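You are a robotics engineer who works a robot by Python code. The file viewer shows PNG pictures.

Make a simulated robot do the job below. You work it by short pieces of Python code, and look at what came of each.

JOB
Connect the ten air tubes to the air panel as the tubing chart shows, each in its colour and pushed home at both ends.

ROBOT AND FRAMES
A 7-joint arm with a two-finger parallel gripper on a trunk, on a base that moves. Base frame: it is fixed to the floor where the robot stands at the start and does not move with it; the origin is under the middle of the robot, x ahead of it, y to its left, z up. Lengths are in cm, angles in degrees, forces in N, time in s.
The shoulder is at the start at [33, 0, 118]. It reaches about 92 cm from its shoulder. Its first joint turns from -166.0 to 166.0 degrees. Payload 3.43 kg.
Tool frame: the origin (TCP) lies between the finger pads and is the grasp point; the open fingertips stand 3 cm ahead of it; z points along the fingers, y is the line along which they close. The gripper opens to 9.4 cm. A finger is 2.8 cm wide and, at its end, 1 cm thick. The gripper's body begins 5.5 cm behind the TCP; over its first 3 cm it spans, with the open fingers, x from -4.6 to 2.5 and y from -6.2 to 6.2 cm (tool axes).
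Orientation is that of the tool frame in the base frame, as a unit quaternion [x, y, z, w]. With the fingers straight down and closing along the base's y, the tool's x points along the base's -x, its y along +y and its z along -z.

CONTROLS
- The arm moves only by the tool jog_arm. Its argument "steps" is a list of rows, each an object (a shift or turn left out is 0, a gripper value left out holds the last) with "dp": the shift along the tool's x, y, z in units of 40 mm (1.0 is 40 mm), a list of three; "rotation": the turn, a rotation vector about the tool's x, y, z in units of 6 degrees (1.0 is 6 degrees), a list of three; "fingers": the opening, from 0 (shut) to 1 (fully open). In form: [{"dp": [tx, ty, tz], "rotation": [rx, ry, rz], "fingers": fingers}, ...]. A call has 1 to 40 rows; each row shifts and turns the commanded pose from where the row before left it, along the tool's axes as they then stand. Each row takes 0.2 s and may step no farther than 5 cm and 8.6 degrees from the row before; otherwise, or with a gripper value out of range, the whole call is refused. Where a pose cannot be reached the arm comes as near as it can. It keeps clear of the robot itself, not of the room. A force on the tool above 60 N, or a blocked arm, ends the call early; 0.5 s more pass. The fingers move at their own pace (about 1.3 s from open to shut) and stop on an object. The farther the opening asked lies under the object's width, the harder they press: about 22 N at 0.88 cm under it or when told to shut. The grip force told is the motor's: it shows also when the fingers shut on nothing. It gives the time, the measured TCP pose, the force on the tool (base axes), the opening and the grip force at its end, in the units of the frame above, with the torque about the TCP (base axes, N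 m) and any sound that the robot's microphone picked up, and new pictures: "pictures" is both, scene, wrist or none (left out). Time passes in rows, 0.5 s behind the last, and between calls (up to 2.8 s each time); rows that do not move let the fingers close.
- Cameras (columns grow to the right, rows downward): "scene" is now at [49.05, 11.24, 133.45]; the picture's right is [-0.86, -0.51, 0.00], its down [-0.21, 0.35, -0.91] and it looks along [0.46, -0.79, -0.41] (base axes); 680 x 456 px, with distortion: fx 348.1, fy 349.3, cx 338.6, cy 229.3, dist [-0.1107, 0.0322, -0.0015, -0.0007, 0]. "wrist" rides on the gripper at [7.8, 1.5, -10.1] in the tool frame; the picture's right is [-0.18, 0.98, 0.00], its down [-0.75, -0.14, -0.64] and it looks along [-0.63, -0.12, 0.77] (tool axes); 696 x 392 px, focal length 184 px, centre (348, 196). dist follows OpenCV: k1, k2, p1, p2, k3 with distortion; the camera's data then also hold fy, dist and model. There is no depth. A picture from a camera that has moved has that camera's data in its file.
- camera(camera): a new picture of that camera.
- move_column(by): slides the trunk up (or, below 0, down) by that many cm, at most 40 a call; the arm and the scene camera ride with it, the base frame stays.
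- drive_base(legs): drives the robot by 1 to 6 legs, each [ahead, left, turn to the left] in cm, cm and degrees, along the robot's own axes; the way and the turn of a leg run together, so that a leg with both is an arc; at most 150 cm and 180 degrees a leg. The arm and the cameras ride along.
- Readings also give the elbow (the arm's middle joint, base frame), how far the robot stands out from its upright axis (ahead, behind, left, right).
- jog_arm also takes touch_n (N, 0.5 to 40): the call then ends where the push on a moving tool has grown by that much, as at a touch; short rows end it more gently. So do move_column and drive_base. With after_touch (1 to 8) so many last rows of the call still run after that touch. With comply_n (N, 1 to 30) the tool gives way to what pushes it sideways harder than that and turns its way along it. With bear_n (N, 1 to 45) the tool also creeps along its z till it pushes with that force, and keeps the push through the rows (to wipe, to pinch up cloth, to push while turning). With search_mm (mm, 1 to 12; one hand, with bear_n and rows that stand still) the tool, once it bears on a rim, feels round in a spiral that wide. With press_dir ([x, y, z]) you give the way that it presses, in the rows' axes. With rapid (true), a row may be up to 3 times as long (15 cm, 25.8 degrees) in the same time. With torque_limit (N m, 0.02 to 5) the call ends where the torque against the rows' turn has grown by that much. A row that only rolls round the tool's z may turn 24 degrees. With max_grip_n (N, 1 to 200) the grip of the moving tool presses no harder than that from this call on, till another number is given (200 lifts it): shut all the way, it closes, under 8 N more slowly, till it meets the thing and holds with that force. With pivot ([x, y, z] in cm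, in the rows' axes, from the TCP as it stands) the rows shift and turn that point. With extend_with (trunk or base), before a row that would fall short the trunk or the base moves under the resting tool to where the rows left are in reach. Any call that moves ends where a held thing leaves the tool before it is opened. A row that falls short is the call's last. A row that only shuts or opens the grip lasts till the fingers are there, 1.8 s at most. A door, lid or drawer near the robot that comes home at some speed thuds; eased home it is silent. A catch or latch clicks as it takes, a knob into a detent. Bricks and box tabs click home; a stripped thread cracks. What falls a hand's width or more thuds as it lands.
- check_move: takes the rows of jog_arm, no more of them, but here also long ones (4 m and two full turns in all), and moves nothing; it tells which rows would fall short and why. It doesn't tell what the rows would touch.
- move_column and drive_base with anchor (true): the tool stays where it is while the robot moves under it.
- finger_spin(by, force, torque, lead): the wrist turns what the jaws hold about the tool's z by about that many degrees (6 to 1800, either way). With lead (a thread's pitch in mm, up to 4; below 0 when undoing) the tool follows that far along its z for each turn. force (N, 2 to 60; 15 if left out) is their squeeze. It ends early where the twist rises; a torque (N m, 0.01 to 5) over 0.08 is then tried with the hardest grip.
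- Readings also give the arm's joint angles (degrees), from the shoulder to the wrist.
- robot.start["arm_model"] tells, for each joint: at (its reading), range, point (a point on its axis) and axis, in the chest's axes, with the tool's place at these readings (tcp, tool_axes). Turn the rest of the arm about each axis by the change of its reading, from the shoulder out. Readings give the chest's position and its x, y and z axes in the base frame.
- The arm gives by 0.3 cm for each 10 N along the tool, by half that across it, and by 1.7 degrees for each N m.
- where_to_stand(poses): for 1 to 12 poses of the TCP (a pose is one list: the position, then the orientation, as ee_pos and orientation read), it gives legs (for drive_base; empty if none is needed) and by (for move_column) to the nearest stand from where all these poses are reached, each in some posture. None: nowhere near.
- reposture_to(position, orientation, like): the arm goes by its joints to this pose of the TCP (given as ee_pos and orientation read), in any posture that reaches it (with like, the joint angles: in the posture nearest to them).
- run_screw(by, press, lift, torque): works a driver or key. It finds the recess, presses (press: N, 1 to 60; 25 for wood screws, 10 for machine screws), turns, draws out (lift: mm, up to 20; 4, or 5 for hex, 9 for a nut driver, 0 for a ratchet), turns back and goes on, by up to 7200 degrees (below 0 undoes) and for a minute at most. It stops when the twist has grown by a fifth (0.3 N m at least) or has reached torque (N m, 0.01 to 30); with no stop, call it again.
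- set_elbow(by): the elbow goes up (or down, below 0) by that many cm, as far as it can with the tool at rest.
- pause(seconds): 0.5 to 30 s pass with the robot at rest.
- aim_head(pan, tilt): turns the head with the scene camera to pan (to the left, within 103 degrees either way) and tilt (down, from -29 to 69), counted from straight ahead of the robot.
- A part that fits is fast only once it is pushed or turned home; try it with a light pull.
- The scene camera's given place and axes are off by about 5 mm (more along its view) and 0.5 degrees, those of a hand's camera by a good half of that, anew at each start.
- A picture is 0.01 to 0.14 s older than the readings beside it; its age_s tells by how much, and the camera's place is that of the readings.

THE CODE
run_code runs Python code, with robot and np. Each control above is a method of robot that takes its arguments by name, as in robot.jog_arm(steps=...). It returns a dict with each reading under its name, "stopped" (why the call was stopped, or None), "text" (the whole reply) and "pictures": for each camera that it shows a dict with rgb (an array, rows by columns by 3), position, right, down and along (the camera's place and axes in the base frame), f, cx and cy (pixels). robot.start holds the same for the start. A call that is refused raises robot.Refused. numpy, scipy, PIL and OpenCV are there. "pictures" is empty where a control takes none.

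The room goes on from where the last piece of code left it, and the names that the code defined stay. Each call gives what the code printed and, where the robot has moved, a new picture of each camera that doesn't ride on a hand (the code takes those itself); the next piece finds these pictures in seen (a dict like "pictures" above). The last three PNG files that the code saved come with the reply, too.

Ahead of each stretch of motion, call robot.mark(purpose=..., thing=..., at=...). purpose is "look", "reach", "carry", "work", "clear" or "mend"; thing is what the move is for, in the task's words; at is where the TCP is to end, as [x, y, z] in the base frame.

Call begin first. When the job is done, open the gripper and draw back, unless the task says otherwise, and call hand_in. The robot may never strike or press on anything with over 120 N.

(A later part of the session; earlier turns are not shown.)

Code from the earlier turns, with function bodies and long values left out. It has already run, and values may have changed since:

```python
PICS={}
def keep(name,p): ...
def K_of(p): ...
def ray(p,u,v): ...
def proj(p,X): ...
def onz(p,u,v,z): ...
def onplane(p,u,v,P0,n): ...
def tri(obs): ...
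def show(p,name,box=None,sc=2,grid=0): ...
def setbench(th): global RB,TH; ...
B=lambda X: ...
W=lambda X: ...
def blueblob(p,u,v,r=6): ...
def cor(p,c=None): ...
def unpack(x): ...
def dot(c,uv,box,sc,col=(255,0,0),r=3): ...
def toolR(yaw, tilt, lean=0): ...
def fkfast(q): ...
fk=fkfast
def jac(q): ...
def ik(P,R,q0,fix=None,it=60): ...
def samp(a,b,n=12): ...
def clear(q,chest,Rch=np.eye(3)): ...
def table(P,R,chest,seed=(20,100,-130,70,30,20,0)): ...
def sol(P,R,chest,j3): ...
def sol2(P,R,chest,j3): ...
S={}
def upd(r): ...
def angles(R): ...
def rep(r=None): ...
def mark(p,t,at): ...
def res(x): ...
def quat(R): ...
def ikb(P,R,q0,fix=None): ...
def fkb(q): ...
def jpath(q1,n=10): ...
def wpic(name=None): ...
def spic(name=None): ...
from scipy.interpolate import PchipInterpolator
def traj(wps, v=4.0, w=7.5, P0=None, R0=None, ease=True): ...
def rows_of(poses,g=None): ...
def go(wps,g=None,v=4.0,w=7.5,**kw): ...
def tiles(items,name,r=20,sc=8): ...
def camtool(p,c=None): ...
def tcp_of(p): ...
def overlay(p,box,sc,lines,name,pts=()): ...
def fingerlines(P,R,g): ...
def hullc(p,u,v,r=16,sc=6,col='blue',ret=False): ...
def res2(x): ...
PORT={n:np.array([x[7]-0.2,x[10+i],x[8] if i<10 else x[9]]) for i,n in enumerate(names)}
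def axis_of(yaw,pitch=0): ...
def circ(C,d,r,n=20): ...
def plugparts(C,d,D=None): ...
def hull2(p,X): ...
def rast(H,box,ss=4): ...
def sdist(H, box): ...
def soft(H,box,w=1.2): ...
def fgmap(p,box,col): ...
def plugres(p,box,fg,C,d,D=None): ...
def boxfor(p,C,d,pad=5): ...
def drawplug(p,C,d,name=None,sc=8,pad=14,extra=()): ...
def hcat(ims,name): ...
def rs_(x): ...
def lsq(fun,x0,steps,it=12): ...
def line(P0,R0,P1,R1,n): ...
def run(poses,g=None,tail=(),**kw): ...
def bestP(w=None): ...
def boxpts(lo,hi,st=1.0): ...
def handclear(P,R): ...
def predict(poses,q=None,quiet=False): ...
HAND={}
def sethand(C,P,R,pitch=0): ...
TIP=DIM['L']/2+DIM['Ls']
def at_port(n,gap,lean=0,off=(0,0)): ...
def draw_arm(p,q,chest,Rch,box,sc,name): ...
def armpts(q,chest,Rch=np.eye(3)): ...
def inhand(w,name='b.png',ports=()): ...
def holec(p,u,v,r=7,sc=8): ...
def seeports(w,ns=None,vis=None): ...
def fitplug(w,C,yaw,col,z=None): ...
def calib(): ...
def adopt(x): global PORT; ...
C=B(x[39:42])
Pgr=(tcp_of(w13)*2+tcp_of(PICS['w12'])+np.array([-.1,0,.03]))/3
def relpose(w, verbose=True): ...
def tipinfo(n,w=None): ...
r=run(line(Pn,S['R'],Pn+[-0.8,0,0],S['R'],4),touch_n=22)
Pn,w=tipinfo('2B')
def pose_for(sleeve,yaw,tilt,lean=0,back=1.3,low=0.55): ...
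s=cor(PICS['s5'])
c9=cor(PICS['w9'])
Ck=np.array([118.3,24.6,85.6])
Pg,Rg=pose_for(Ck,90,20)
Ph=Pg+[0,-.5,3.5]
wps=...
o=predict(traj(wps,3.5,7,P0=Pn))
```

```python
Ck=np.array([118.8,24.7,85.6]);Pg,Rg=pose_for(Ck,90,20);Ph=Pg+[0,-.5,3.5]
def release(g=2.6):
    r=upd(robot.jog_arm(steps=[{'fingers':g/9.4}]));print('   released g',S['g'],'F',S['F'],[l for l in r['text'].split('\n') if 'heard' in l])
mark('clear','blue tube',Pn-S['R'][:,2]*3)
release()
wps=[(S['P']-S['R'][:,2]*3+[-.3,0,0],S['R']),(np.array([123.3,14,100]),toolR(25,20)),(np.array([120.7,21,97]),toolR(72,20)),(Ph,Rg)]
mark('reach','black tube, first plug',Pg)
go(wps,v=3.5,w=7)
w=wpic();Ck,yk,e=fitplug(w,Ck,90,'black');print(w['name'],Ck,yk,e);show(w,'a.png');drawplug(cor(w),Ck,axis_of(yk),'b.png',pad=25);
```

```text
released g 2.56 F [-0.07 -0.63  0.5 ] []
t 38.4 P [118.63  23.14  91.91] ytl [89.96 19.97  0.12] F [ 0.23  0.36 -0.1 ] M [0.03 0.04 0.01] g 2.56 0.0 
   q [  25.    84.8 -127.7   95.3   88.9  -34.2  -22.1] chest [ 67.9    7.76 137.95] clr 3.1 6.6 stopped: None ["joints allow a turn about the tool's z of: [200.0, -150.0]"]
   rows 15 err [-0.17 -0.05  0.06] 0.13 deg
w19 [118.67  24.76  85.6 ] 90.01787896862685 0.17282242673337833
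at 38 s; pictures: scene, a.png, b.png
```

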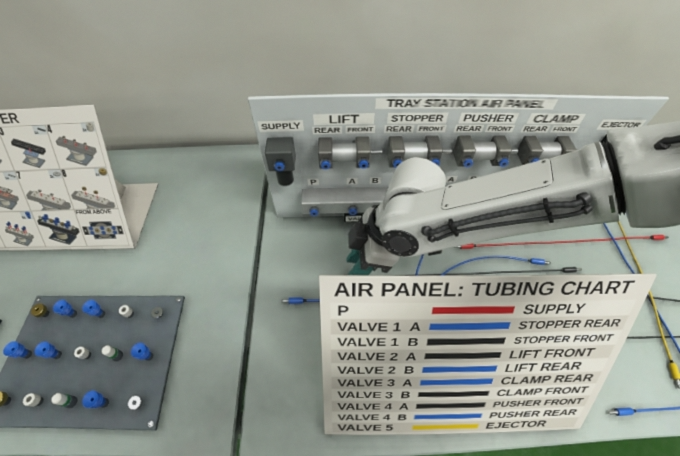

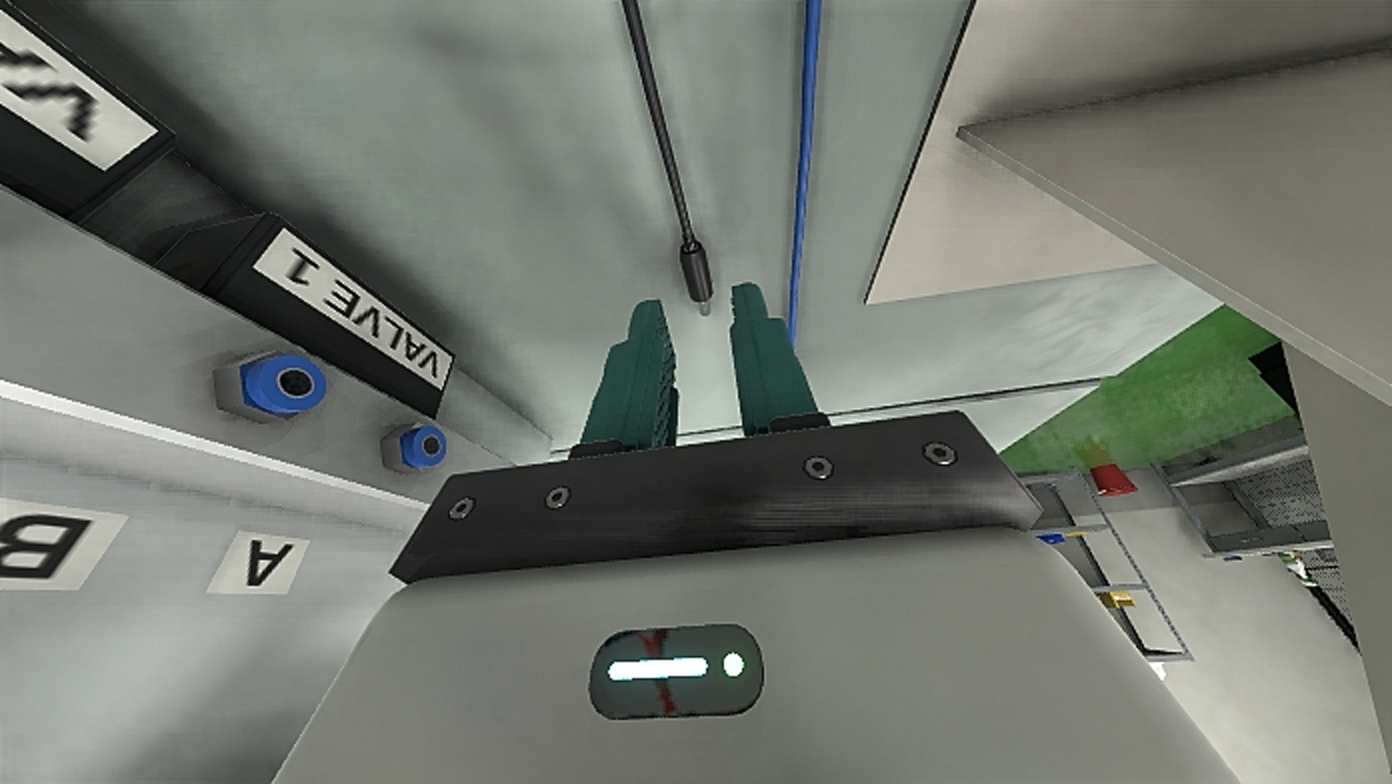

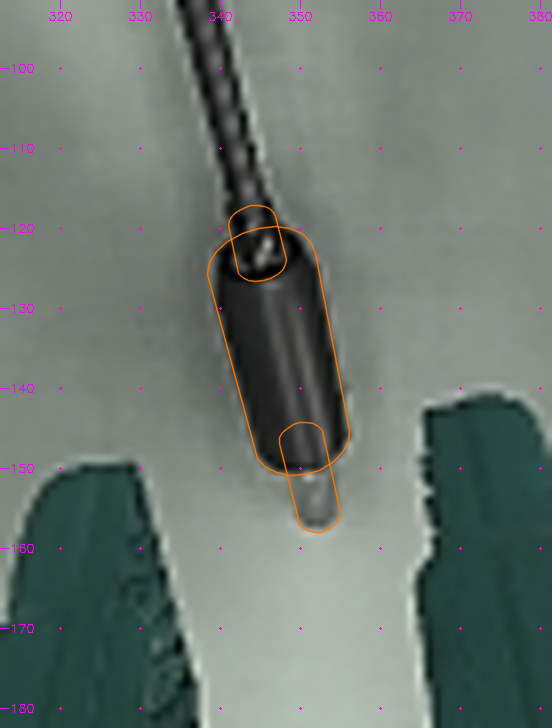

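```python
def grab(Ck,yk,tilt,w,lean=0,back=1.3,low=0.57):
    Pg,Rg=pose_for(Ck,yk,tilt,lean,back,low);P0=bestP(w)
    n=max(3,int(np.ceil(np.linalg.norm(Pg-P0)/0.6)))
    poses=line(P0,S['R'],Pg+[0,0,.35],Rg,n)+line(Pg+[0,0,.35],Rg,Pg,Rg,3)[1:]
    predict(poses)
    r=run(poses,tail=[{'fingers':0.0}],touch_n=4,after_touch=1)
    w2=wpic();P=bestP(w2);print('   grasp P',P,'aim',Pg)
    sethand(Ck,P,S['R']);return w2,P
w,P0=grab(Ck,yk,20,w)
inhand(w,'a.png');
```

```text
pred n 10 ok True q_end [  23.   81. -129.   90.   88.  -33.  -24.] arm [2.11 6.5 ] [9 9] hand [5.66 4.85 7.64] [9 9 9] 
     qmin [  23.   81. -129.   90.   88.  -34.  -24.] qmax [  25.   84. -128.   95.   89.  -33.  -22.] maxstep [0. 1. 0. 1. 0. 0. 0.]
t 41.8 P [118.61  23.64  88.25] ytl [89.8  19.97  0.15] F [1.59 0.23 1.9 ] M [ 0.03 -0.03  0.01] g 1.01 21.6 
   q [  24.3   78.8 -126.9   90.    85.9  -35.1  -23.7] chest [ 67.94   7.75 137.98] clr 1.9 6.5 stopped: None ['mean force: [-0.11, -0.25, 1.08]', "joints allow a turn about the tool's z of: [200.0, -150.0]", 'a touch in row 10; it went on from row 11']
   rows 11 err [-0.05 -0.11 -0.08]
   grasp P [118.63  23.66  88.32] aim [118.67  23.75  88.33]
{'c': array([-0.11,  0.  ,  2.94]), 'd': array([-0.94,  0.  ,  0.34]), 'tilt': np.float64(19.966971751731062)}
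at 42 s; pictures: scene, a.png
```

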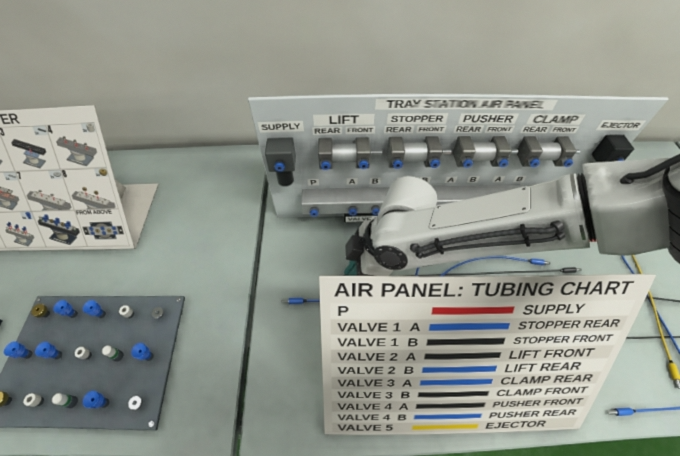

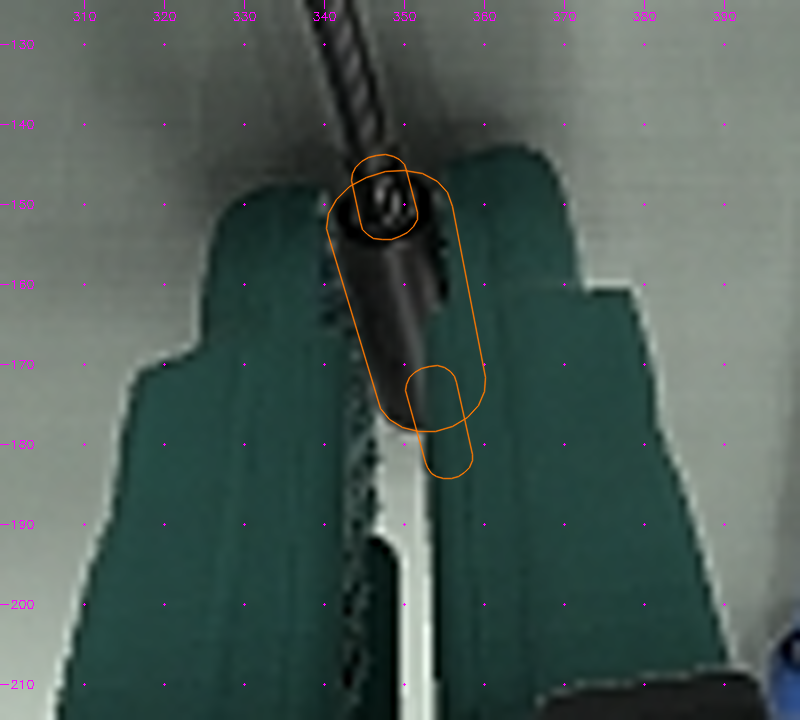

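```python
def carry(n,via,thing,gap=0.8,lean=0,v=3.5,w_=7,dry=False,P0=None):
    Pi,Ri=at_port(n,gap,lean);wps=list(via)+[(Pi,Ri)]
    o=predict(traj(wps,v,w_));predict([0,at_port(n,-1.5,lean)],o[-1][1])
    if dry: return o
    assert all(x[0] for x in o) and min(min(x[2]) for x in o)>1.2 and min(min(x[3]) for x in o)>0.8
    mark('carry',thing,Pi);go(wps,v=v,w=w_)
    Pn,w=tipinfo(n);show(w,'a.png');inhand(w,'b.png',[n]);return Pn,w
t_=HAND['tilt']
Pn,w=carry('1B',[(P0+[1,-.3,4],S['R']),(np.array([122,21.5,97]),toolR(55,t_)),(np.array([123.6,19.8,97.5]),toolR(18,t_))],'black tube to VALVE 1 B')
```

```text
pred n 15 ok True q_end [  30.   76. -118.   98.   49.  -62.   85.] arm [1.89 5.23] [14 14] hand [4.33 2.8  9.58] [10  7  0] 
     qmin [  25.   76. -126.   92.   49.  -62.  -24.] qmax [  32.   87. -118.  103.   88.  -36.   85.] maxstep [ 1.  3.  1.  2.  5.  3. 11.]
  pred n 1 ok True q_end [  28.   76. -116.   93.   51.  -60.   81.] arm [3.8 3. ] [0 0] hand [ 6.77  1.03 15.04] [0 0 0] 
     qmin [  28.   76. -116.   93.   51.  -60.   81.] qmax [  28.   76. -116.   93.   51.  -60.   81.] maxstep 
t 45.2 P [124.34  19.37  95.85] ytl [ 0.11 20.49  0.03] F [-0.2  -0.04 -0.1 ] M [-0.03 -0.01  0.01] g 1.01 22.2 
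   q [  30.7   74.4 -116.1   98.3   47.2  -63.7   83.6] chest [ 67.88   7.71 138.19] clr 1.7 5.4 stopped: None ["joints allow a turn about the tool's z of: [140.0, -280.0]"]
   rows 15 err [0.01 0.06 0.12] 0.54 deg
   relpose ['PUSH_F', 'CLAMP_R', 'P', '1A', '2A', '3A', '3B', '4A', '4B', '5'] [ 0.    0.03  0.06  0.01 -0.11 -0.08] rms 0.07
   tip-port cam [-0.8   0.03  0.13] read [-0.81  0.05  0.16] w21
at 45 s; pictures: scene, a.png, b.png
```

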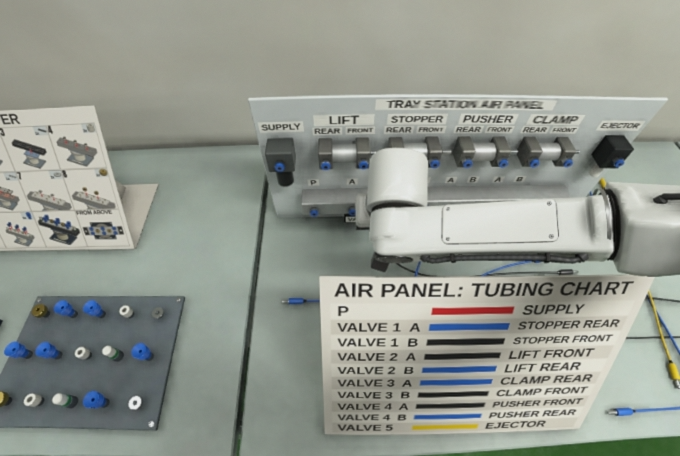

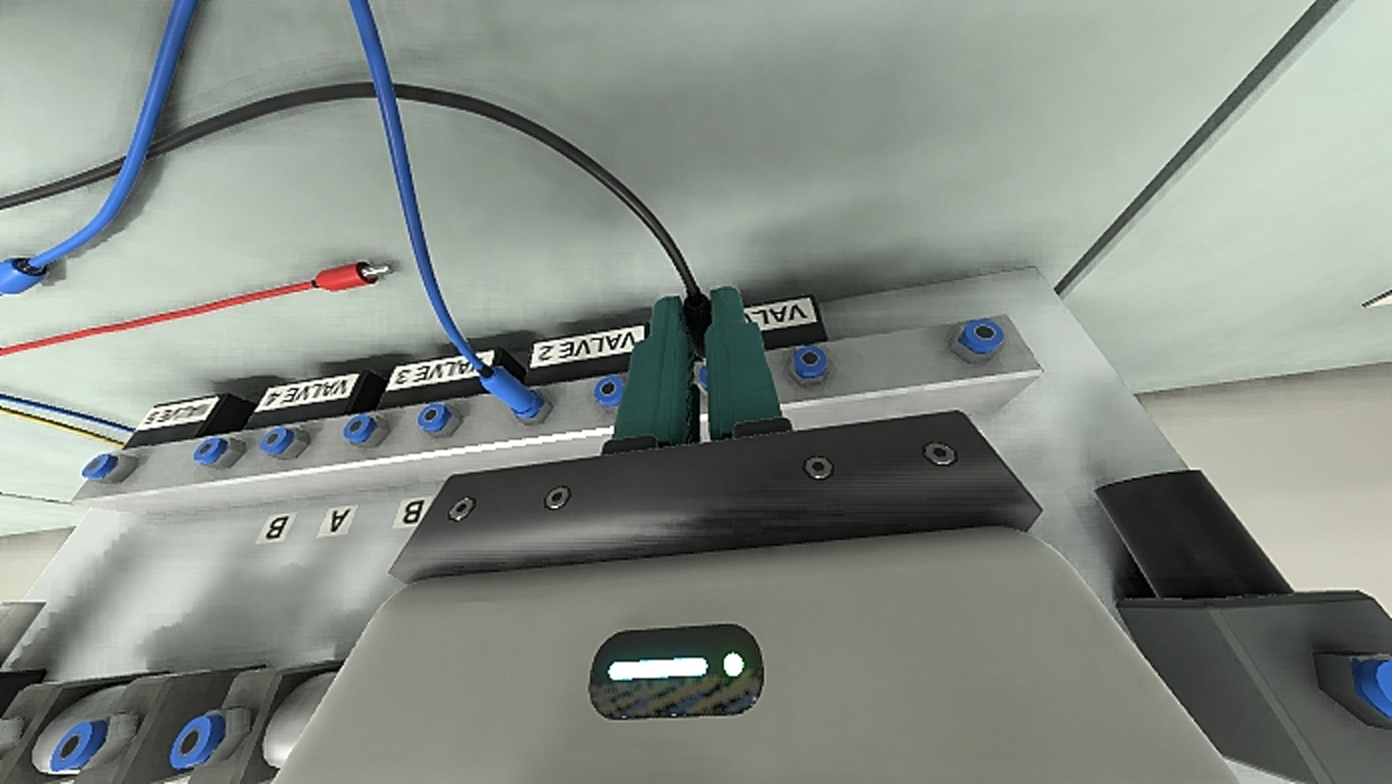

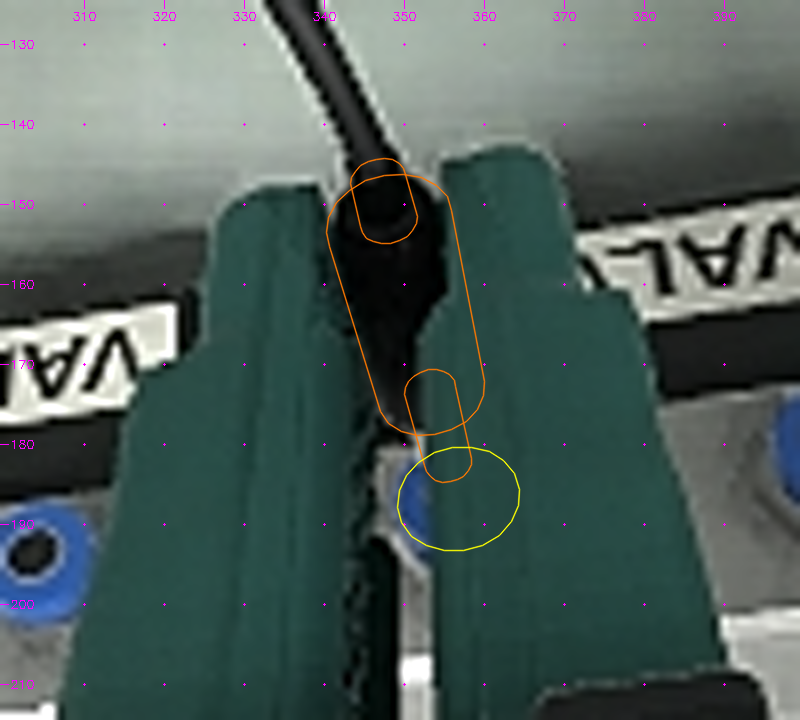

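```python
def insert(n,Pn,thing,lean=0,depth=2.12,pull=0.8,off=(0,0)):
    Pa,Ra=at_port(n,0.3,lean,off);Pm,_=at_port(n,-0.8,lean,off);Pb,_=at_port(n,-depth,lean,off)
    mark('work',thing,at_port(n,-1.5,lean)[0])
    poses=line(Pn,S['R'],Pa,Ra,2)+line(Pa,Ra,Pm,Ra,5)[1:]+line(Pm,Ra,Pb,Ra,7)[1:]+[(Pb,Ra)]+line(Pb,Ra,Pb-[pull,0,0],Ra,2)[1:]
    r=run(poses,touch_n=22)
    Pn,w=tipinfo(n);inhand(w,'b.png',[n])
    dep=(Pn+S['R']@(HAND['c']+HAND['d']*TIP)-PORT[n])[0]
    ok='snap' in r['text'] and r['stopped'] is None and S['F'][0]>1.5
    print('   INSERT',n,'ok' if ok else 'CHECK','depth %.2f pull %.1f'%(dep,S['F'][0]));return Pn,w,ok
Pn,w,ok=insert('1B',Pn,'black tube into VALVE 1 B')
```

```text
t 48.9 P [126.75  19.4   95.74] ytl [-0.1  19.67  0.1 ] F [ 4.41  2.36 -3.  ] M [ 0.06 -0.03  0.06] g 1.01 21.2 
   q [  28.2   74.8 -114.8   92.7   51.1  -61.8   80.1] chest [ 67.9    7.72 138.02] clr 3.8 3.0 stopped: None ["joints allow a turn about the tool's z of: [140.0, -270.0]", 'heard: snap']
   rows 17 err [0.3  0.09 0.01]
   relpose ['P', '1A', '2A', '3A', '3B', '4A', '4B', '5'] [ 0.04  0.   -0.01 -0.04 -0.01  0.02] rms 0.08
   tip-port cam [ 1.5   0.01 -0.07] read [ 1.5   0.07 -0.05] w22
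   INSERT 1B ok depth 1.50 pull 4.4
at 49 s; pictures: scene, b.png
```

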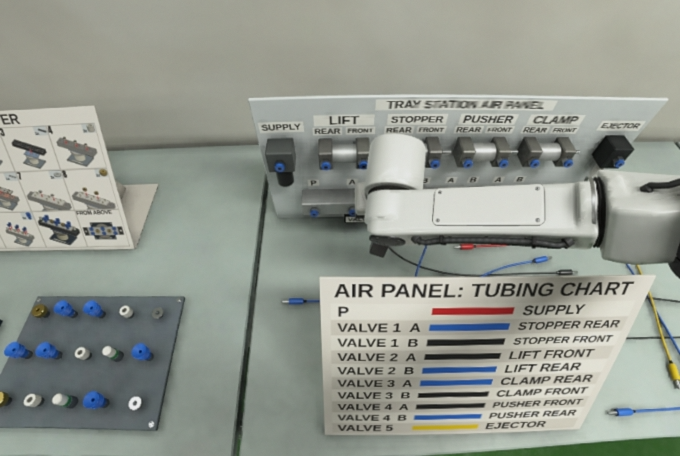

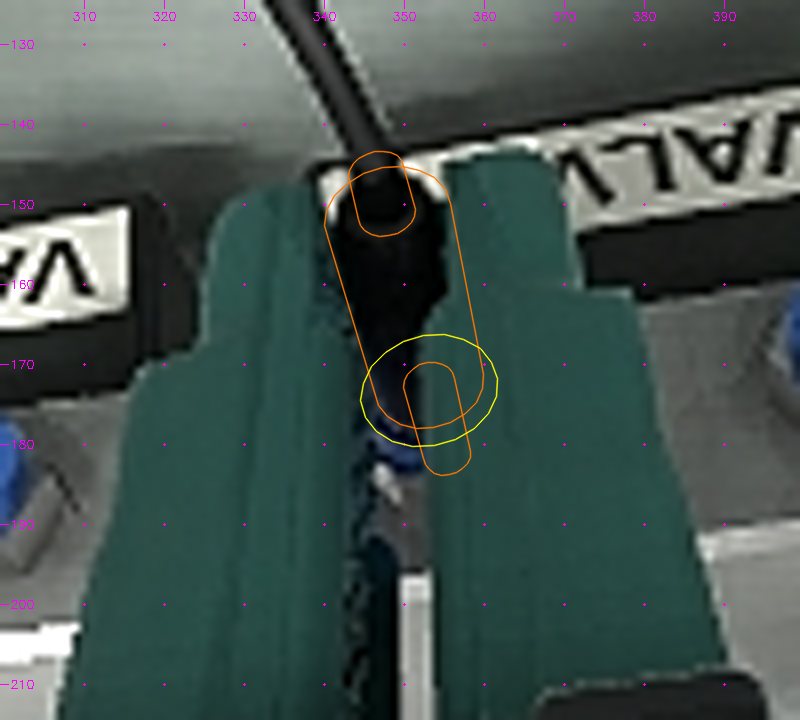

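```python
Cb=np.array([113.9,35.35,85.6])
for ch in ([68,8,138],[68,25,138],[68,40,138],[68,50,138],[72,50,138],[72,58,138],[62,8,138],[62,30,138],[62,45,138],[68,-2,138]):
    ch=np.array(ch,float);o=''
    for lean in (0,4,8):
        for j3 in (-143,-133):
            q=sol(*pose_for(Cb,90,20,lean),ch,j3)
            o+=' | none' if q is None else ' | %.1f'%clear(q,ch)[0]
    q=sol(*pose_for([126,23.9,93],0,20),ch,-133)
    print(ch,o,'  1A',None if q is None else (q.round(),clear(q,ch)))
print(toolR(90,20,8)[:,2])
```

```text
[ 68.   8. 138.]  | -0.7 | -0.7 | -0.2 | -0.3 | 1.7 | 1.2   1A (array([  17.,   90., -133.,   95.,   58.,  -47.,   99.]), (np.float64(2.5803963210316434), np.float64(4.3826405014752545)))
[ 68.  25. 138.]  | -0.7 | -0.6 | -0.2 | -0.6 | 2.2 | 1.1   1A (array([  39.,   90., -133.,  100.,   53.,  -43.,   85.]), (np.float64(2.4246859388352515), np.float64(4.3851976507682675)))
[ 68.  40. 138.]  | 0.1 | -0.5 | 2.3 | 0.4 | 4.2 | 2.2   1A (array([  52.,   90., -133.,   95.,   61.,  -35.,   64.]), (np.float64(2.4379379660237874), np.float64(4.38542275286607)))
[ 68.  50. 138.]  | 1.9 | 0.3 | 3.2 | 1.7 | 4.4 | 2.9   1A (array([  57.,   90., -133.,   86.,   75.,  -31.,   43.]), (np.float64(3.2131671156965083), np.float64(4.384167768512302)))
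[ 72.  50. 138.]  | 1.4 | -0.4 | 3.2 | 1.2 | 4.6 | 2.7   1A (array([  63.,   91., -133.,   95.,   66.,  -32.,   49.]), (np.float64(2.8342732365806578), np.float64(4.386187161482676)))
[ 72.  58. 138.]  | 2.4 | 0.6 | 3.6 | 1.8 | 4.6 | 2.8   1A (array([  64.,   91., -133.,   84.,   84.,  -29.,   27.]), (np.float64(4.362403489948087), np.float64(4.384103611424226)))
[ 62.   8. 138.]  | -0.7 | -0.6 | 0.5 | -0.7 | 2.6 | 1.4   1A (array([  12.,   89., -133.,   81.,   69.,  -43.,   87.]), (np.float64(2.430712723962867), np.float64(4.383396871533048)))
[ 62.  30. 138.]  | 0.3 | -0.6 | 2.3 | 0.4 | 3.9 | 2.3   1A (array([  36.,   90., -133.,   86.,   67.,  -36.,   68.]), (np.float64(2.442688817447563), np.float64(4.385387835567871)))
[ 62.  45. 138.]  | 1.8 | 0.5 | 2.9 | 1.7 | 3.8 | 2.6   1A (array([  45.,   89., -133.,   76.,   84.,  -31.,   41.]), (np.float64(3.269310203727646), np.float64(4.3824563777344885)))
[ 68.  -2. 138.]  | -0.6 | -0.6 | -0.3 | -0.5 | 1.7 | 1.1   1A (array([   3.,   89., -133.,   86.,   66.,  -48.,  101.]), (np.float64(2.601130188927269), np.float64(4.3850536531074)))
[-0.13  0.34 -0.93]
at 49 s; pictures: none, as the robot has not moved
```

```python
Pg,Rg=pose_for(Cb,90,20);Ph=Pg+[0,-.5,3.5]
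qa,ok=ikb(S['P']-S['R'][:,2]*3+[-1,0,1],S['R'],S['q'])
for j3 in (-140,-132):
    qb,ok=ikb(Ph,Rg,(3,86,j3,75,-60,22,135),(2,j3));print(qb,ok,clear(qb,S['chest'],S['Rch']))
def jposes(qs,n=16):
    f_=PchipInterpolator(np.linspace(0,1,len(qs)),np.array(qs));Q=f_(np.linspace(0,1,n+1));return Q,[fkb(q) for q in Q]
qb,ok=ikb(Ph,Rg,(3,86,-138,75,-60,22,135),(2,-138))
Q,ps=jposes([qa,qb])
o=predict(ps,qa)
for q,(P,R),x_ in zip(Q[1:],ps[1:],o): print(P,angles(R).round(),np.round(handclear(P,R),1),np.round(clear(q,S['chest'],S['Rch']),1),'|',x_[1].round(),np.round(x_[2],1))
```

```text
[   8.15   87.79 -140.     76.1   -55.05   24.94  133.56] True (np.float64(3.5268756074748913), np.float64(7.110325365012243))
[  11.58   83.74 -132.     74.88  -67.18   31.07  139.15] True (np.float64(3.540168335427481), np.float64(6.666925890019884))
  pred n 16 ok False q_end [   2.   95. -147.   99.   80.  -13.   11.] arm [-0.45  4.19] [15  2] hand [ 3.69  0.45 11.16] [14  4 15] 
     qmin [   2.   71. -147.   92.   16.  -62.   11.] qmax [  30.   96. -111.   99.   80.   -1.   85.] maxstep [ 5.  4.  8.  3. 34. 12. 37.]
[126.99  21.31 100.43] [ 2. 26.  3.] [ 7.1  1.3 19. ] [4.1 4.9] | [  30.   77. -113.   99.   44.  -62.   84.] [4.1 4.9]
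[128.76  23.46 101.46] [ 5. 33.  5.] [ 8.3  0.7 18.9] [3.9 4.3] | [  29.   75. -113.   98.   37.  -58.   85.] [3.8 4.3]
[129.97  25.81 102.54] [10. 39.  7.] [ 9.5  1.  18.6] [3.8 4.2] | [  29.   74. -112.   96.   31.  -53.   85.] [3.6 4.2]
[130.59  28.3  103.56] [15. 44.  9.] [10.   0.6 18.5] [3.7 4.5] | [  28.   73. -111.   95.   25.  -48.   85.] [3.3 4.5]
[130.61  30.84 104.4 ] [22. 48.  9.] [10.   0.5 18.4] [3.9 4.8] | [  27.   72. -111.   94.   21.  -43.   83.] [2.9 4.8]
[130.04  33.34 104.97] [28. 51.  9.] [ 9.8  1.2 18.2] [3.9 4.8] | [  26.   71. -111.   93.   17.  -38.   81.] [2.5 4.8]
[128.94  35.67 105.18] [35. 54.  9.] [ 9.5  0.9 17.8] [4.1 5.2] | [  25.   71. -111.   93.   16.  -32.   79.] [2.2 5.2]
[127.38  37.72 104.97] [43. 55.  8.] [ 9.1  1.5 17.3] [4.4 5.9] | [  24.   71. -113.   92.   16.  -27.   76.] [1.9 5.9]
[125.47  39.37 104.33] [50. 55.  7.] [ 8.8  2.2 16.7] [4.8 6.7] | [  23.   73. -116.   93.   17.  -22.   73.] [1.5 6.7]
[123.34  40.51 103.24] [57. 53.  5.] [ 8.5  2.9 16. ] [5.3 7.5] | [  22.   76. -119.   93.   19.  -18.   70.] [1.1 7.5]
[121.13  41.06 101.76] [64. 50.  4.] [ 8.2  3.8 15.2] [5.8 8.4] | [  19.   79. -124.   93.   21.  -13.   68.] [0.8 8.4]
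[119.    40.95  99.96] [70. 46.  3.] [ 7.9  5.4 14.3] [5.3 9.3] | [  17.   83. -130.   94.   24.   -9.   66.] [0.6 9.3]
[117.08  40.14  97.93] [76. 41.  2.] [ 6.3  7.1 13.5] [4.5 8.7] | [  13.   88. -137.   94.   26.   -5.   64.] [ 0.7 10.1]
[115.52  38.66  95.81] [81. 35.  1.] [ 4.7  8.5 12.8] [3.8 8. ] | [   8.   92. -145.   94.   28.   -1.   64.] [ 0.7 10.7]
[114.43  36.53  93.73] [86. 28.  1.] [ 3.7  9.8 12.2] [3.5 7.5] | [   3.   96. -147.   96.   46.   -1.   48.] [-0.4 11.3]
[113.9   33.84  91.85] [90. 20. -0.] [ 4.  10.  11.2] [3.5 7. ] | [   2.   95. -147.   99.   80.  -13.   11.] [-0.5 11.3]
at 49 s; pictures: none, as the robot has not moved
```

```python
Pg,Rg=pose_for(Cb,90,20,11,back=1.1,low=0.33);Ph=Pg-Rg[:,2]*0+[0,-.5,4.0];print(Pg)
for j3 in (-118,-125,-132,-140,-145):
    q,ok=ikb(Ph,Rg,(10,85,j3,90,80,-30,0),(2,j3));q2,ok=ikb(Pg,Rg,q);print(j3,q.round(),np.round(clear(q,S['chest'],S['Rch']),1),'elbow z',(S['Rch']@fk(q)[2][3]+S['chest'])[2].round(1),q2.round(),np.round(clear(q2,S['chest'],S['Rch']),1))
print(S['r']['elbow'])
for j3 in (-125,-135,-142):
    q,ok=ikb(S['P'],S['R'],S['q'],(2,j3));print(j3,q.round(),'elbow z',(S['Rch']@fk(q)[2][3]+S['chest'])[2].round(1))
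    wps=[(S['P']-S['R'][:,2]*3+[-.3,0,0],S['R']),(np.array([123,24,100]),toolR(25,20,2)),(np.array([118,31,97]),toolR(72,20,9)),(Ph,Rg),(Pg,Rg)]
    o=predict(traj(wps,3.5,7),q)
```

```text
[114.47  34.54  88.51]
-118 [  15.   79. -118.   89.   97.  -46.  -20.] [2.7 7.8] elbow z 129.3 [  12.   75. -119.   83.   97.  -44.  -23.] [1.6 6.7]
-125 [  11.   85. -125.   89.  106.  -39.  -22.] [2.8 7.8] elbow z 132.5 [   8.   80. -126.   83.  106.  -38.  -25.] [2.1 6.7]
-132 [   6.   90. -132.   88.  117.  -32.  -27.] [3.1 7.6] elbow z 135.5 [   4.   84. -132.   82.  117.  -32.  -30.] [2.5 6.6]
-140 [  -0.   95. -140.   86.  135.  -27.  -38.] [4.1 7.4] elbow z 138.1 [  -2.   89. -140.   80.  134.  -27.  -40.] [3.1 6.4]
-145 [  -5.   97. -145.   83.  149.  -26.  -48.] [5.2 7.4] elbow z 139.2 [  -6.   91. -145.   77.  147.  -26.  -49.] [4.  6.4]
[96.98, -26.93, 126.93]
-125 [  24.   84. -125.   93.   56.  -52.   88.] elbow z 131.9
  pred n 16 ok True q_end [  10.   78. -123.   83.  102.  -41.  -24.] arm [1.97 3.98] [15  0] hand [4.42 1.02 6.68] [ 5  0 15] 
     qmin [  10.   78. -127.   83.   57.  -54.  -24.] qmax [  27.   93. -122.  104.  102.  -32.   89.] maxstep [ 2.  4.  2.  6.  7.  3. 12.]
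-135 [  19.   91. -135.   94.   60.  -43.   95.] elbow z 136.2
  pred n 16 ok True q_end [   7.   81. -127.   83.  108.  -36.  -26.] arm [2.21 3.98] [15  0] hand [4.42 1.02 6.68] [ 5  0 15] 
     qmin [   7.   81. -142.   83.   59.  -44.  -26.] qmax [  22.  102. -127.  104.  108.  -18.   96.] maxstep [ 3.  5.  5.  6. 12.  5. 17.]
-142 [  15.   96. -142.   94.   62.  -37.  100.] elbow z 138.7
  pred n 16 ok True q_end [   7.   81. -128.   82.  109.  -36.  -26.] arm [2.26 3.98] [15  0] hand [4.42 1.02 6.68] [ 5  0 15] 
     qmin [   7.   81. -147.   82.   59.  -38.  -26.] qmax [  17.  105. -128.  104.  109.  -13.  101.] maxstep [ 2.  5.  6.  6. 14.  6. 20.]
at 49 s; pictures: none, as the robot has not moved
```

```python
Ph=Pg+[0.3,-.5,4.0]
def goto(wps,g=None,v=3.5,w=7,lim=1.3,**kw):
    o=predict(traj(wps,v,w))
    assert all(x[0] for x in o) and min(min(x[2]) for x in o)>lim and min(min(x[3]) for x in o)>0.8,'clearance'
    return go(wps,g=g,v=v,w=w,**kw)
def back(d=3,da=-.3): return (S['P']-S['R'][:,2]*d+[da,0,0],S['R'])
mark('clear','black tube',back()[0]);release(2.2)
mark('reach','second blue tube, first plug',Pg)
goto([back(),(np.array([123.3,24,100]),toolR(25,20,2)),(np.array([118.3,31,97.5]),toolR(72,20,9)),(Ph,Rg)])
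r=upd(robot.set_elbow(by=7));rep()
w=wpic();Cb,yb,e=fitplug(w,Cb,90,'blue');print(w['name'],Cb,yb,e);show(w,'a.png');drawplug(cor(w),Cb,axis_of(yb),'b.png',pad=25);
```

```text
released g 2.22 F [-0.46  0.72  0.5 ] []
  pred n 15 ok True q_end [  16.   76. -114.   88.   94.  -50.  -20.] arm [2.94 4.15] [14  0] hand [ 4.78  1.13 10.68] [ 5  0 14] 
     qmin [  16.   76. -116.   88.   52.  -64.  -20.] qmax [  31.   83. -114.  103.   94.  -46.   81.] maxstep [3. 2. 1. 4. 5. 3. 9.]
t 53.8 P [114.7   34.06  92.39] ytl [90.   19.91 11.03] F [-0.2  -0.04  0.8 ] M [ 0.01 -0.02  0.01] g 2.22 0.1 
   q [  15.9   75.7 -114.3   88.8   93.5  -50.   -19.7] chest [ 67.82   7.78 138.17] clr 2.7 7.7 stopped: None ["joints allow a turn about the tool's z of: [220.0, -150.0]"]
   rows 15 err [-0.06  0.02 -0.12] 0.09 deg
t 55.0 P [114.51  34.06  92.33] ytl [89.89 19.75 11.04] F [-0.33 -0.38  0.3 ] M [-0.02 -0.    0.  ] g 2.22 0.1 
   q [   6.9   89.5 -130.6   88.5  115.3  -33.6  -25.9] chest [ 67.96   7.86 137.52] clr 3.1 7.5 stopped: None []
w23 [113.94  35.51  85.6 ] 90.17573178162094 0.25427242607386186
at 55 s; pictures: scene, a.png, b.png
```

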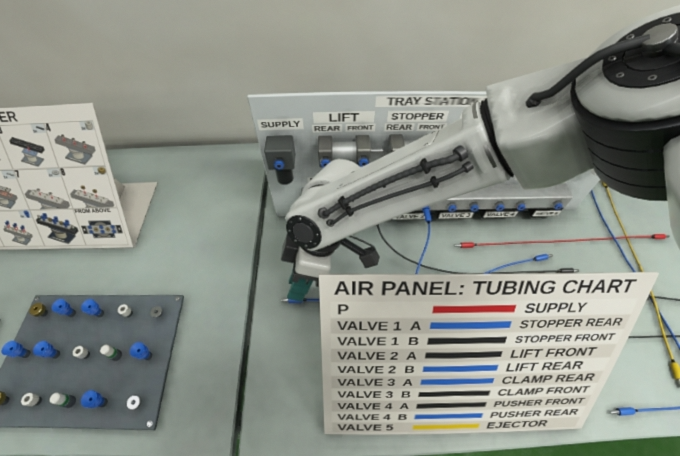

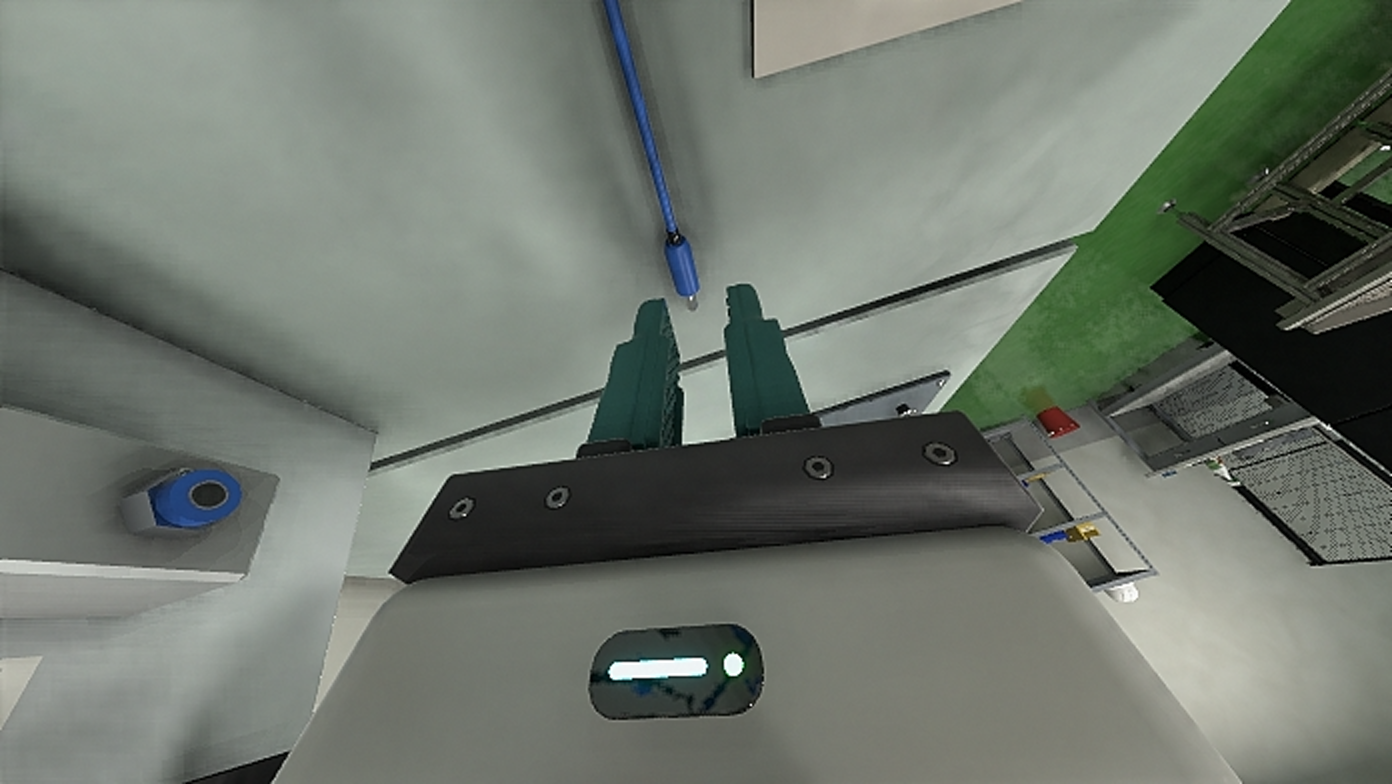

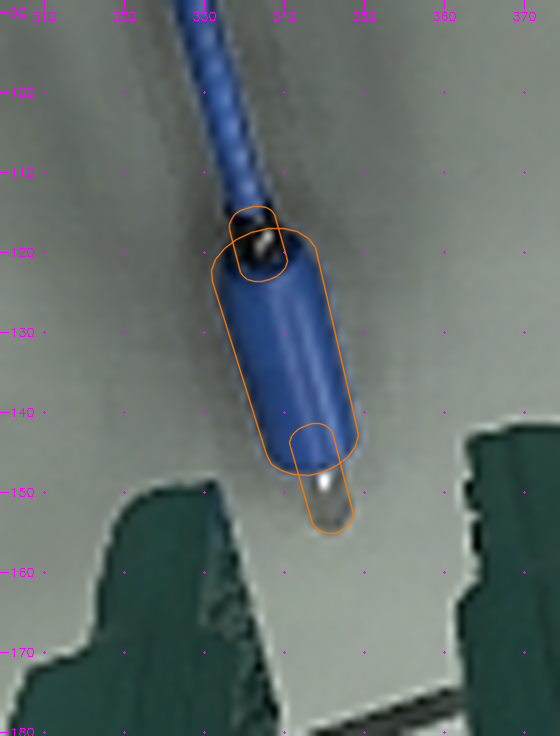

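```python
def grab(Ck,yk,tilt,w,lean=0,back=1.3,low=0.57,g=None):
    Pg,Rg=pose_for(Ck,yk,tilt,lean,back,low);P0=bestP(w)
    n=max(3,int(np.ceil(np.linalg.norm(Pg-P0)/0.6)))
    poses=line(P0,S['R'],Pg+[0,0,.35],Rg,n)+line(Pg+[0,0,.35],Rg,Pg,Rg,3)[1:]
    o=predict(poses);assert all(x[0] for x in o) and min(min(x[2]) for x in o)>1.2 and min(min(x[3]) for x in o)>0.6
    r=run(poses,g=g,tail=[{'fingers':0.0}],touch_n=4,after_touch=1)
    w2=wpic();P=bestP(w2);print('   grasp P',P,'aim',Pg)
    sethand(Ck,P,S['R']);inhand(w2,'b.png');return w2,P
w,P0=grab(Cb,yb,20,w,lean=11,back=1.1,low=0.42,g=1.85)
```

```text
pred n 10 ok True q_end [   5.   84. -131.   83.  114.  -33.  -28.] arm [2.47 6.55] [9 9] hand [5.32 7.7  6.59] [9 9 9] 
     qmin [   5.   84. -131.   83.  114.  -33.  -28.] qmax [   7.   89. -131.   88.  115.  -33.  -26.] maxstep [0. 1. 0. 1. 0. 0. 0.]
t 58.5 P [114.78  34.83  88.43] ytl [90.52 20.2  11.05] F [ 0.77 -0.76  0.5 ] M [-0.01 -0.    0.  ] g 1.0 21.9 
   q [   5.6   83.1 -129.3   81.8  113.5  -34.9  -29.1] chest [ 67.96   7.87 137.52] clr 2.8 6.2 stopped: None ['mean force: [-0.36, 0.27, 0.98]', "joints allow a turn about the tool's z of: [220.0, -150.0]", 'a touch in row 10; it went on from row 11']
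   rows 11 err [0.28 0.13 0.  ]
   grasp P [114.77  34.77  88.5 ] aim [114.5   34.7   88.43]
{'c': array([0.34, 0.  , 3.07]), 'd': array([-0.94,  0.  ,  0.35]), 'tilt': np.float64(20.201742856354716)}
at 59 s; pictures: scene, b.png
```

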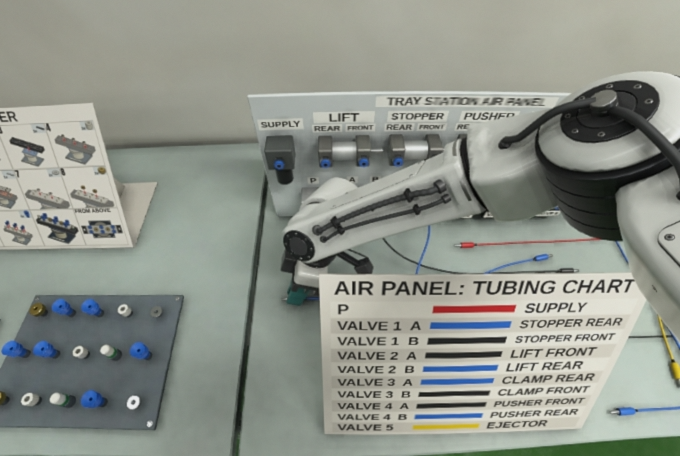

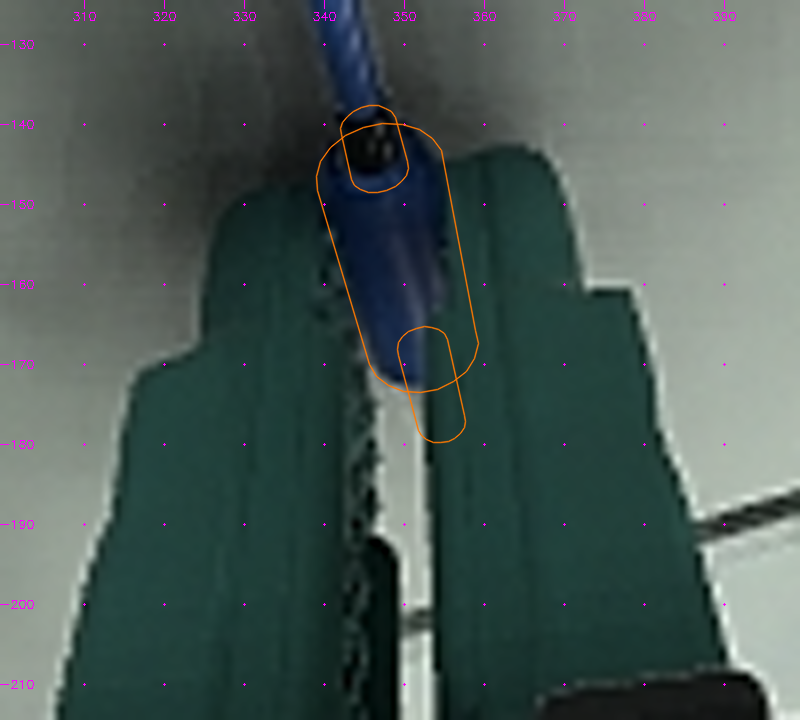

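```python
def sethand(C,P,R,pitch=0):
    d=np.cross(R[:,1],[0,0,1.]);d/=np.linalg.norm(d);side=np.cross([0,0,1.],d)
    C=C-side*((C-P)@R[:,1])/(side@R[:,1])
    c=R.T@(C-P);c[1]=0;dt=R.T@d;dt[1]=0
    HAND['c']=c;HAND['d']=dt/np.linalg.norm(dt);HAND['tilt']=float(np.degrees(np.arctan2(dt[2],-dt[0])));print('   hand',c,'tilt %.1f'%HAND['tilt'])
sethand(Cb,P0,S['R']);t_=HAND['tilt']
Pn,w=carry('1A',[(P0+[1.3,-.5,4],toolR(90,t_,10)),(np.array([120,29,97]),toolR(60,t_,5)),(np.array([123.4,25,97.5]),toolR(20,t_))],'second blue tube to VALVE 1 A')
```

```text
hand [0.32 0.   3.03] tilt 20.2
  pred n 16 ok True q_end [  15.   92. -134.   97.   58.  -46.  101.] arm [2.14 4.75] [11 15] hand [3.97 2.65 8.51] [ 9 13  0] 
     qmin [   6.   85. -147.   84.   57.  -46.  -28.] qmax [  17.  103. -129.  101.  114.  -12.  101.] maxstep [ 3.  4.  6.  4. 17.  7. 20.]
  pred n 1 ok True q_end [  14.   92. -134.   92.   62.  -44.   97.] arm [4.45 2.46] [0 0] hand [ 7.79  0.7  15.26] [0 0 0] 
     qmin [  14.   92. -134.   92.   62.  -44.   97.] qmax [  14.   92. -134.   92.   62.  -44.   97.] maxstep 
t 62.2 P [124.47  23.82  96.06] ytl [-0.4  20.3  -0.25] F [ 0.16 -0.27  0.2 ] M [ 0.04 -0.02 -0.02] g 1.0 22.0 
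   q [  22.5   80.2 -119.9   96.3   52.2  -60.4   90.8] chest [ 67.96   7.86 137.49] clr 2.1 4.9 stopped: None ["joints allow a turn about the tool's z of: [130.0, -280.0]"]
   rows 16 err [-0.21 -0.1   0.1 ] 0.48 deg
   relpose ['SUPPLY', 'PUSH_R', 'PUSH_F', 'P', '2A', '3A', '3B', '4A', '4B', '5'] [ 0.02  0.07 -0.    0.03 -0.03  0.04] rms 0.11
   tip-port cam [-0.96 -0.28  0.08] read [-0.96 -0.17  0.11] w25
at 62 s; pictures: scene, a.png, b.png
```

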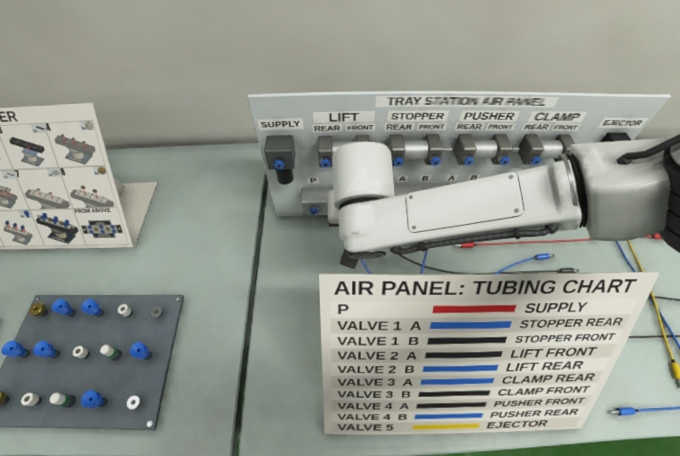

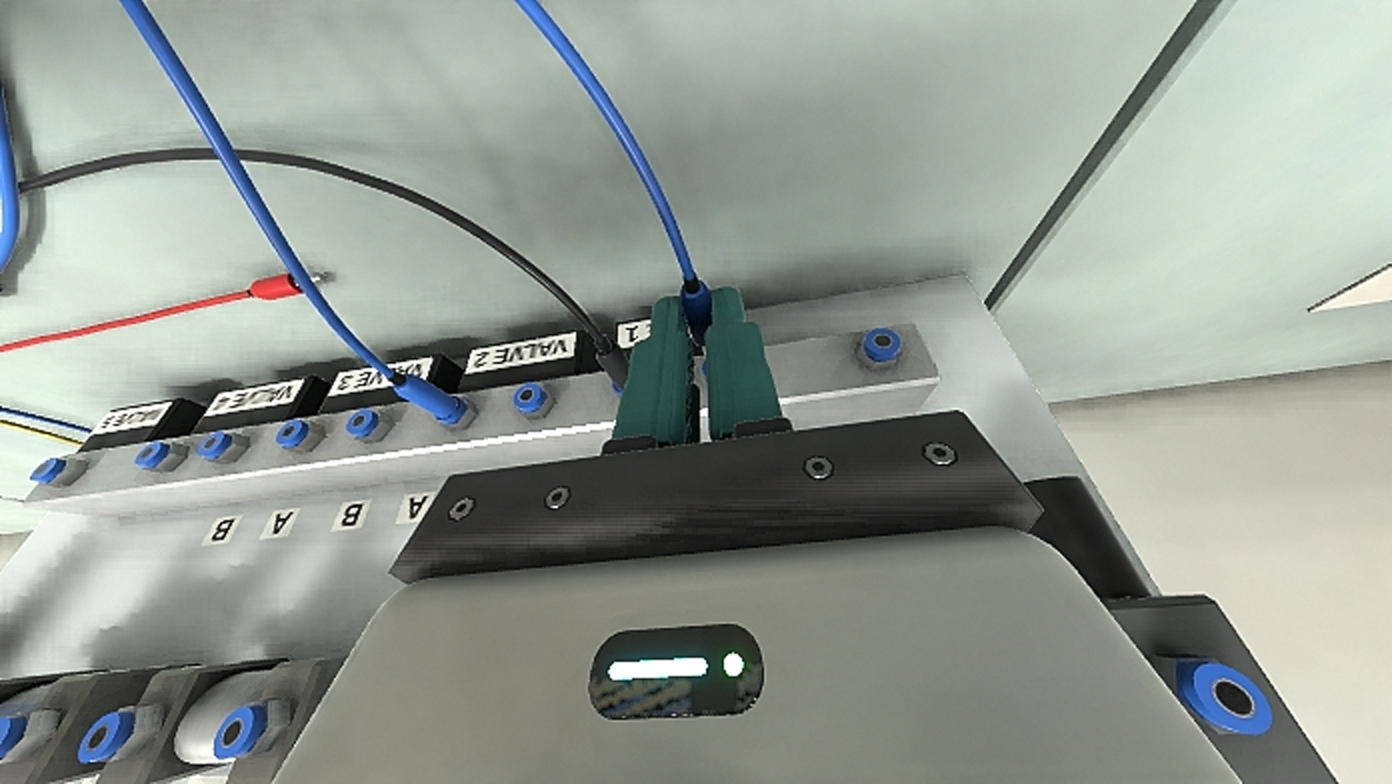

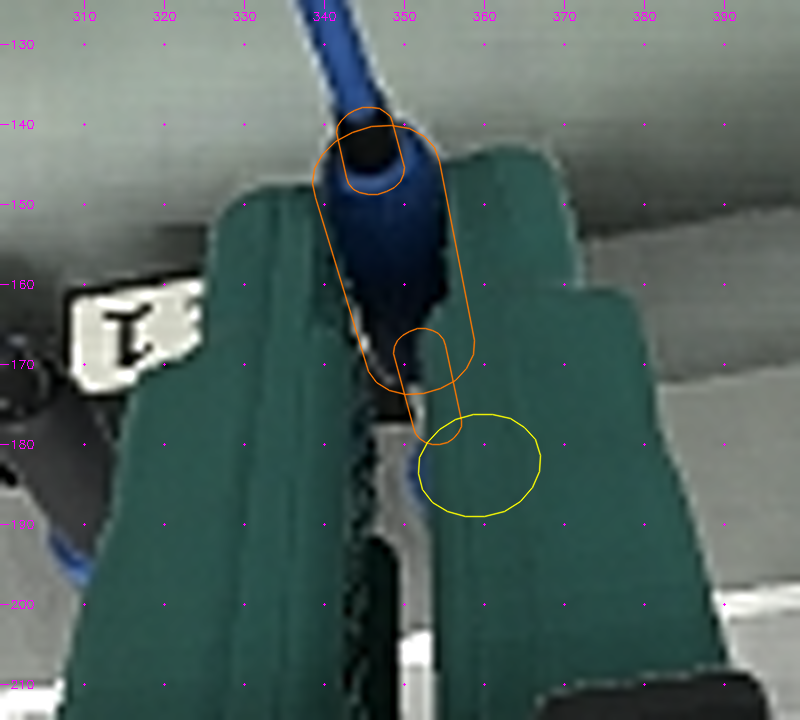

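```python
Pn,w,ok=insert('1A',Pn,'second blue tube into VALVE 1 A',off=(0,0.03),depth=2.15)
```

```text
t 66.2 P [126.8   24.07  96.02] ytl [ 0.   19.91 -0.01] F [-3.76 -0.59 -0.3 ] M [-0.04  0.13 -0.08] g 0.99 22.2 
   q [  20.5   80.  -119.1   90.8   55.5  -58.3   86.6] chest [ 67.89   7.66 137.7 ] clr 4.2 2.7 stopped: None ["joints allow a turn about the tool's z of: [130.0, -270.0]"]
   rows 17 err [-0.04  0.15  0.03]
   relpose ['P', '2A', '3A', '3B', '4A', '4B'] [-0.02  0.06 -0.1  -0.03  0.02  0.01] rms 0.06
   tip-port cam [ 1.29 -0.03  0.06] read [ 1.27 -0.    0.09] w26
   INSERT 1A CHECK depth 1.29 pull -3.8
at 66 s; pictures: scene, b.png
```

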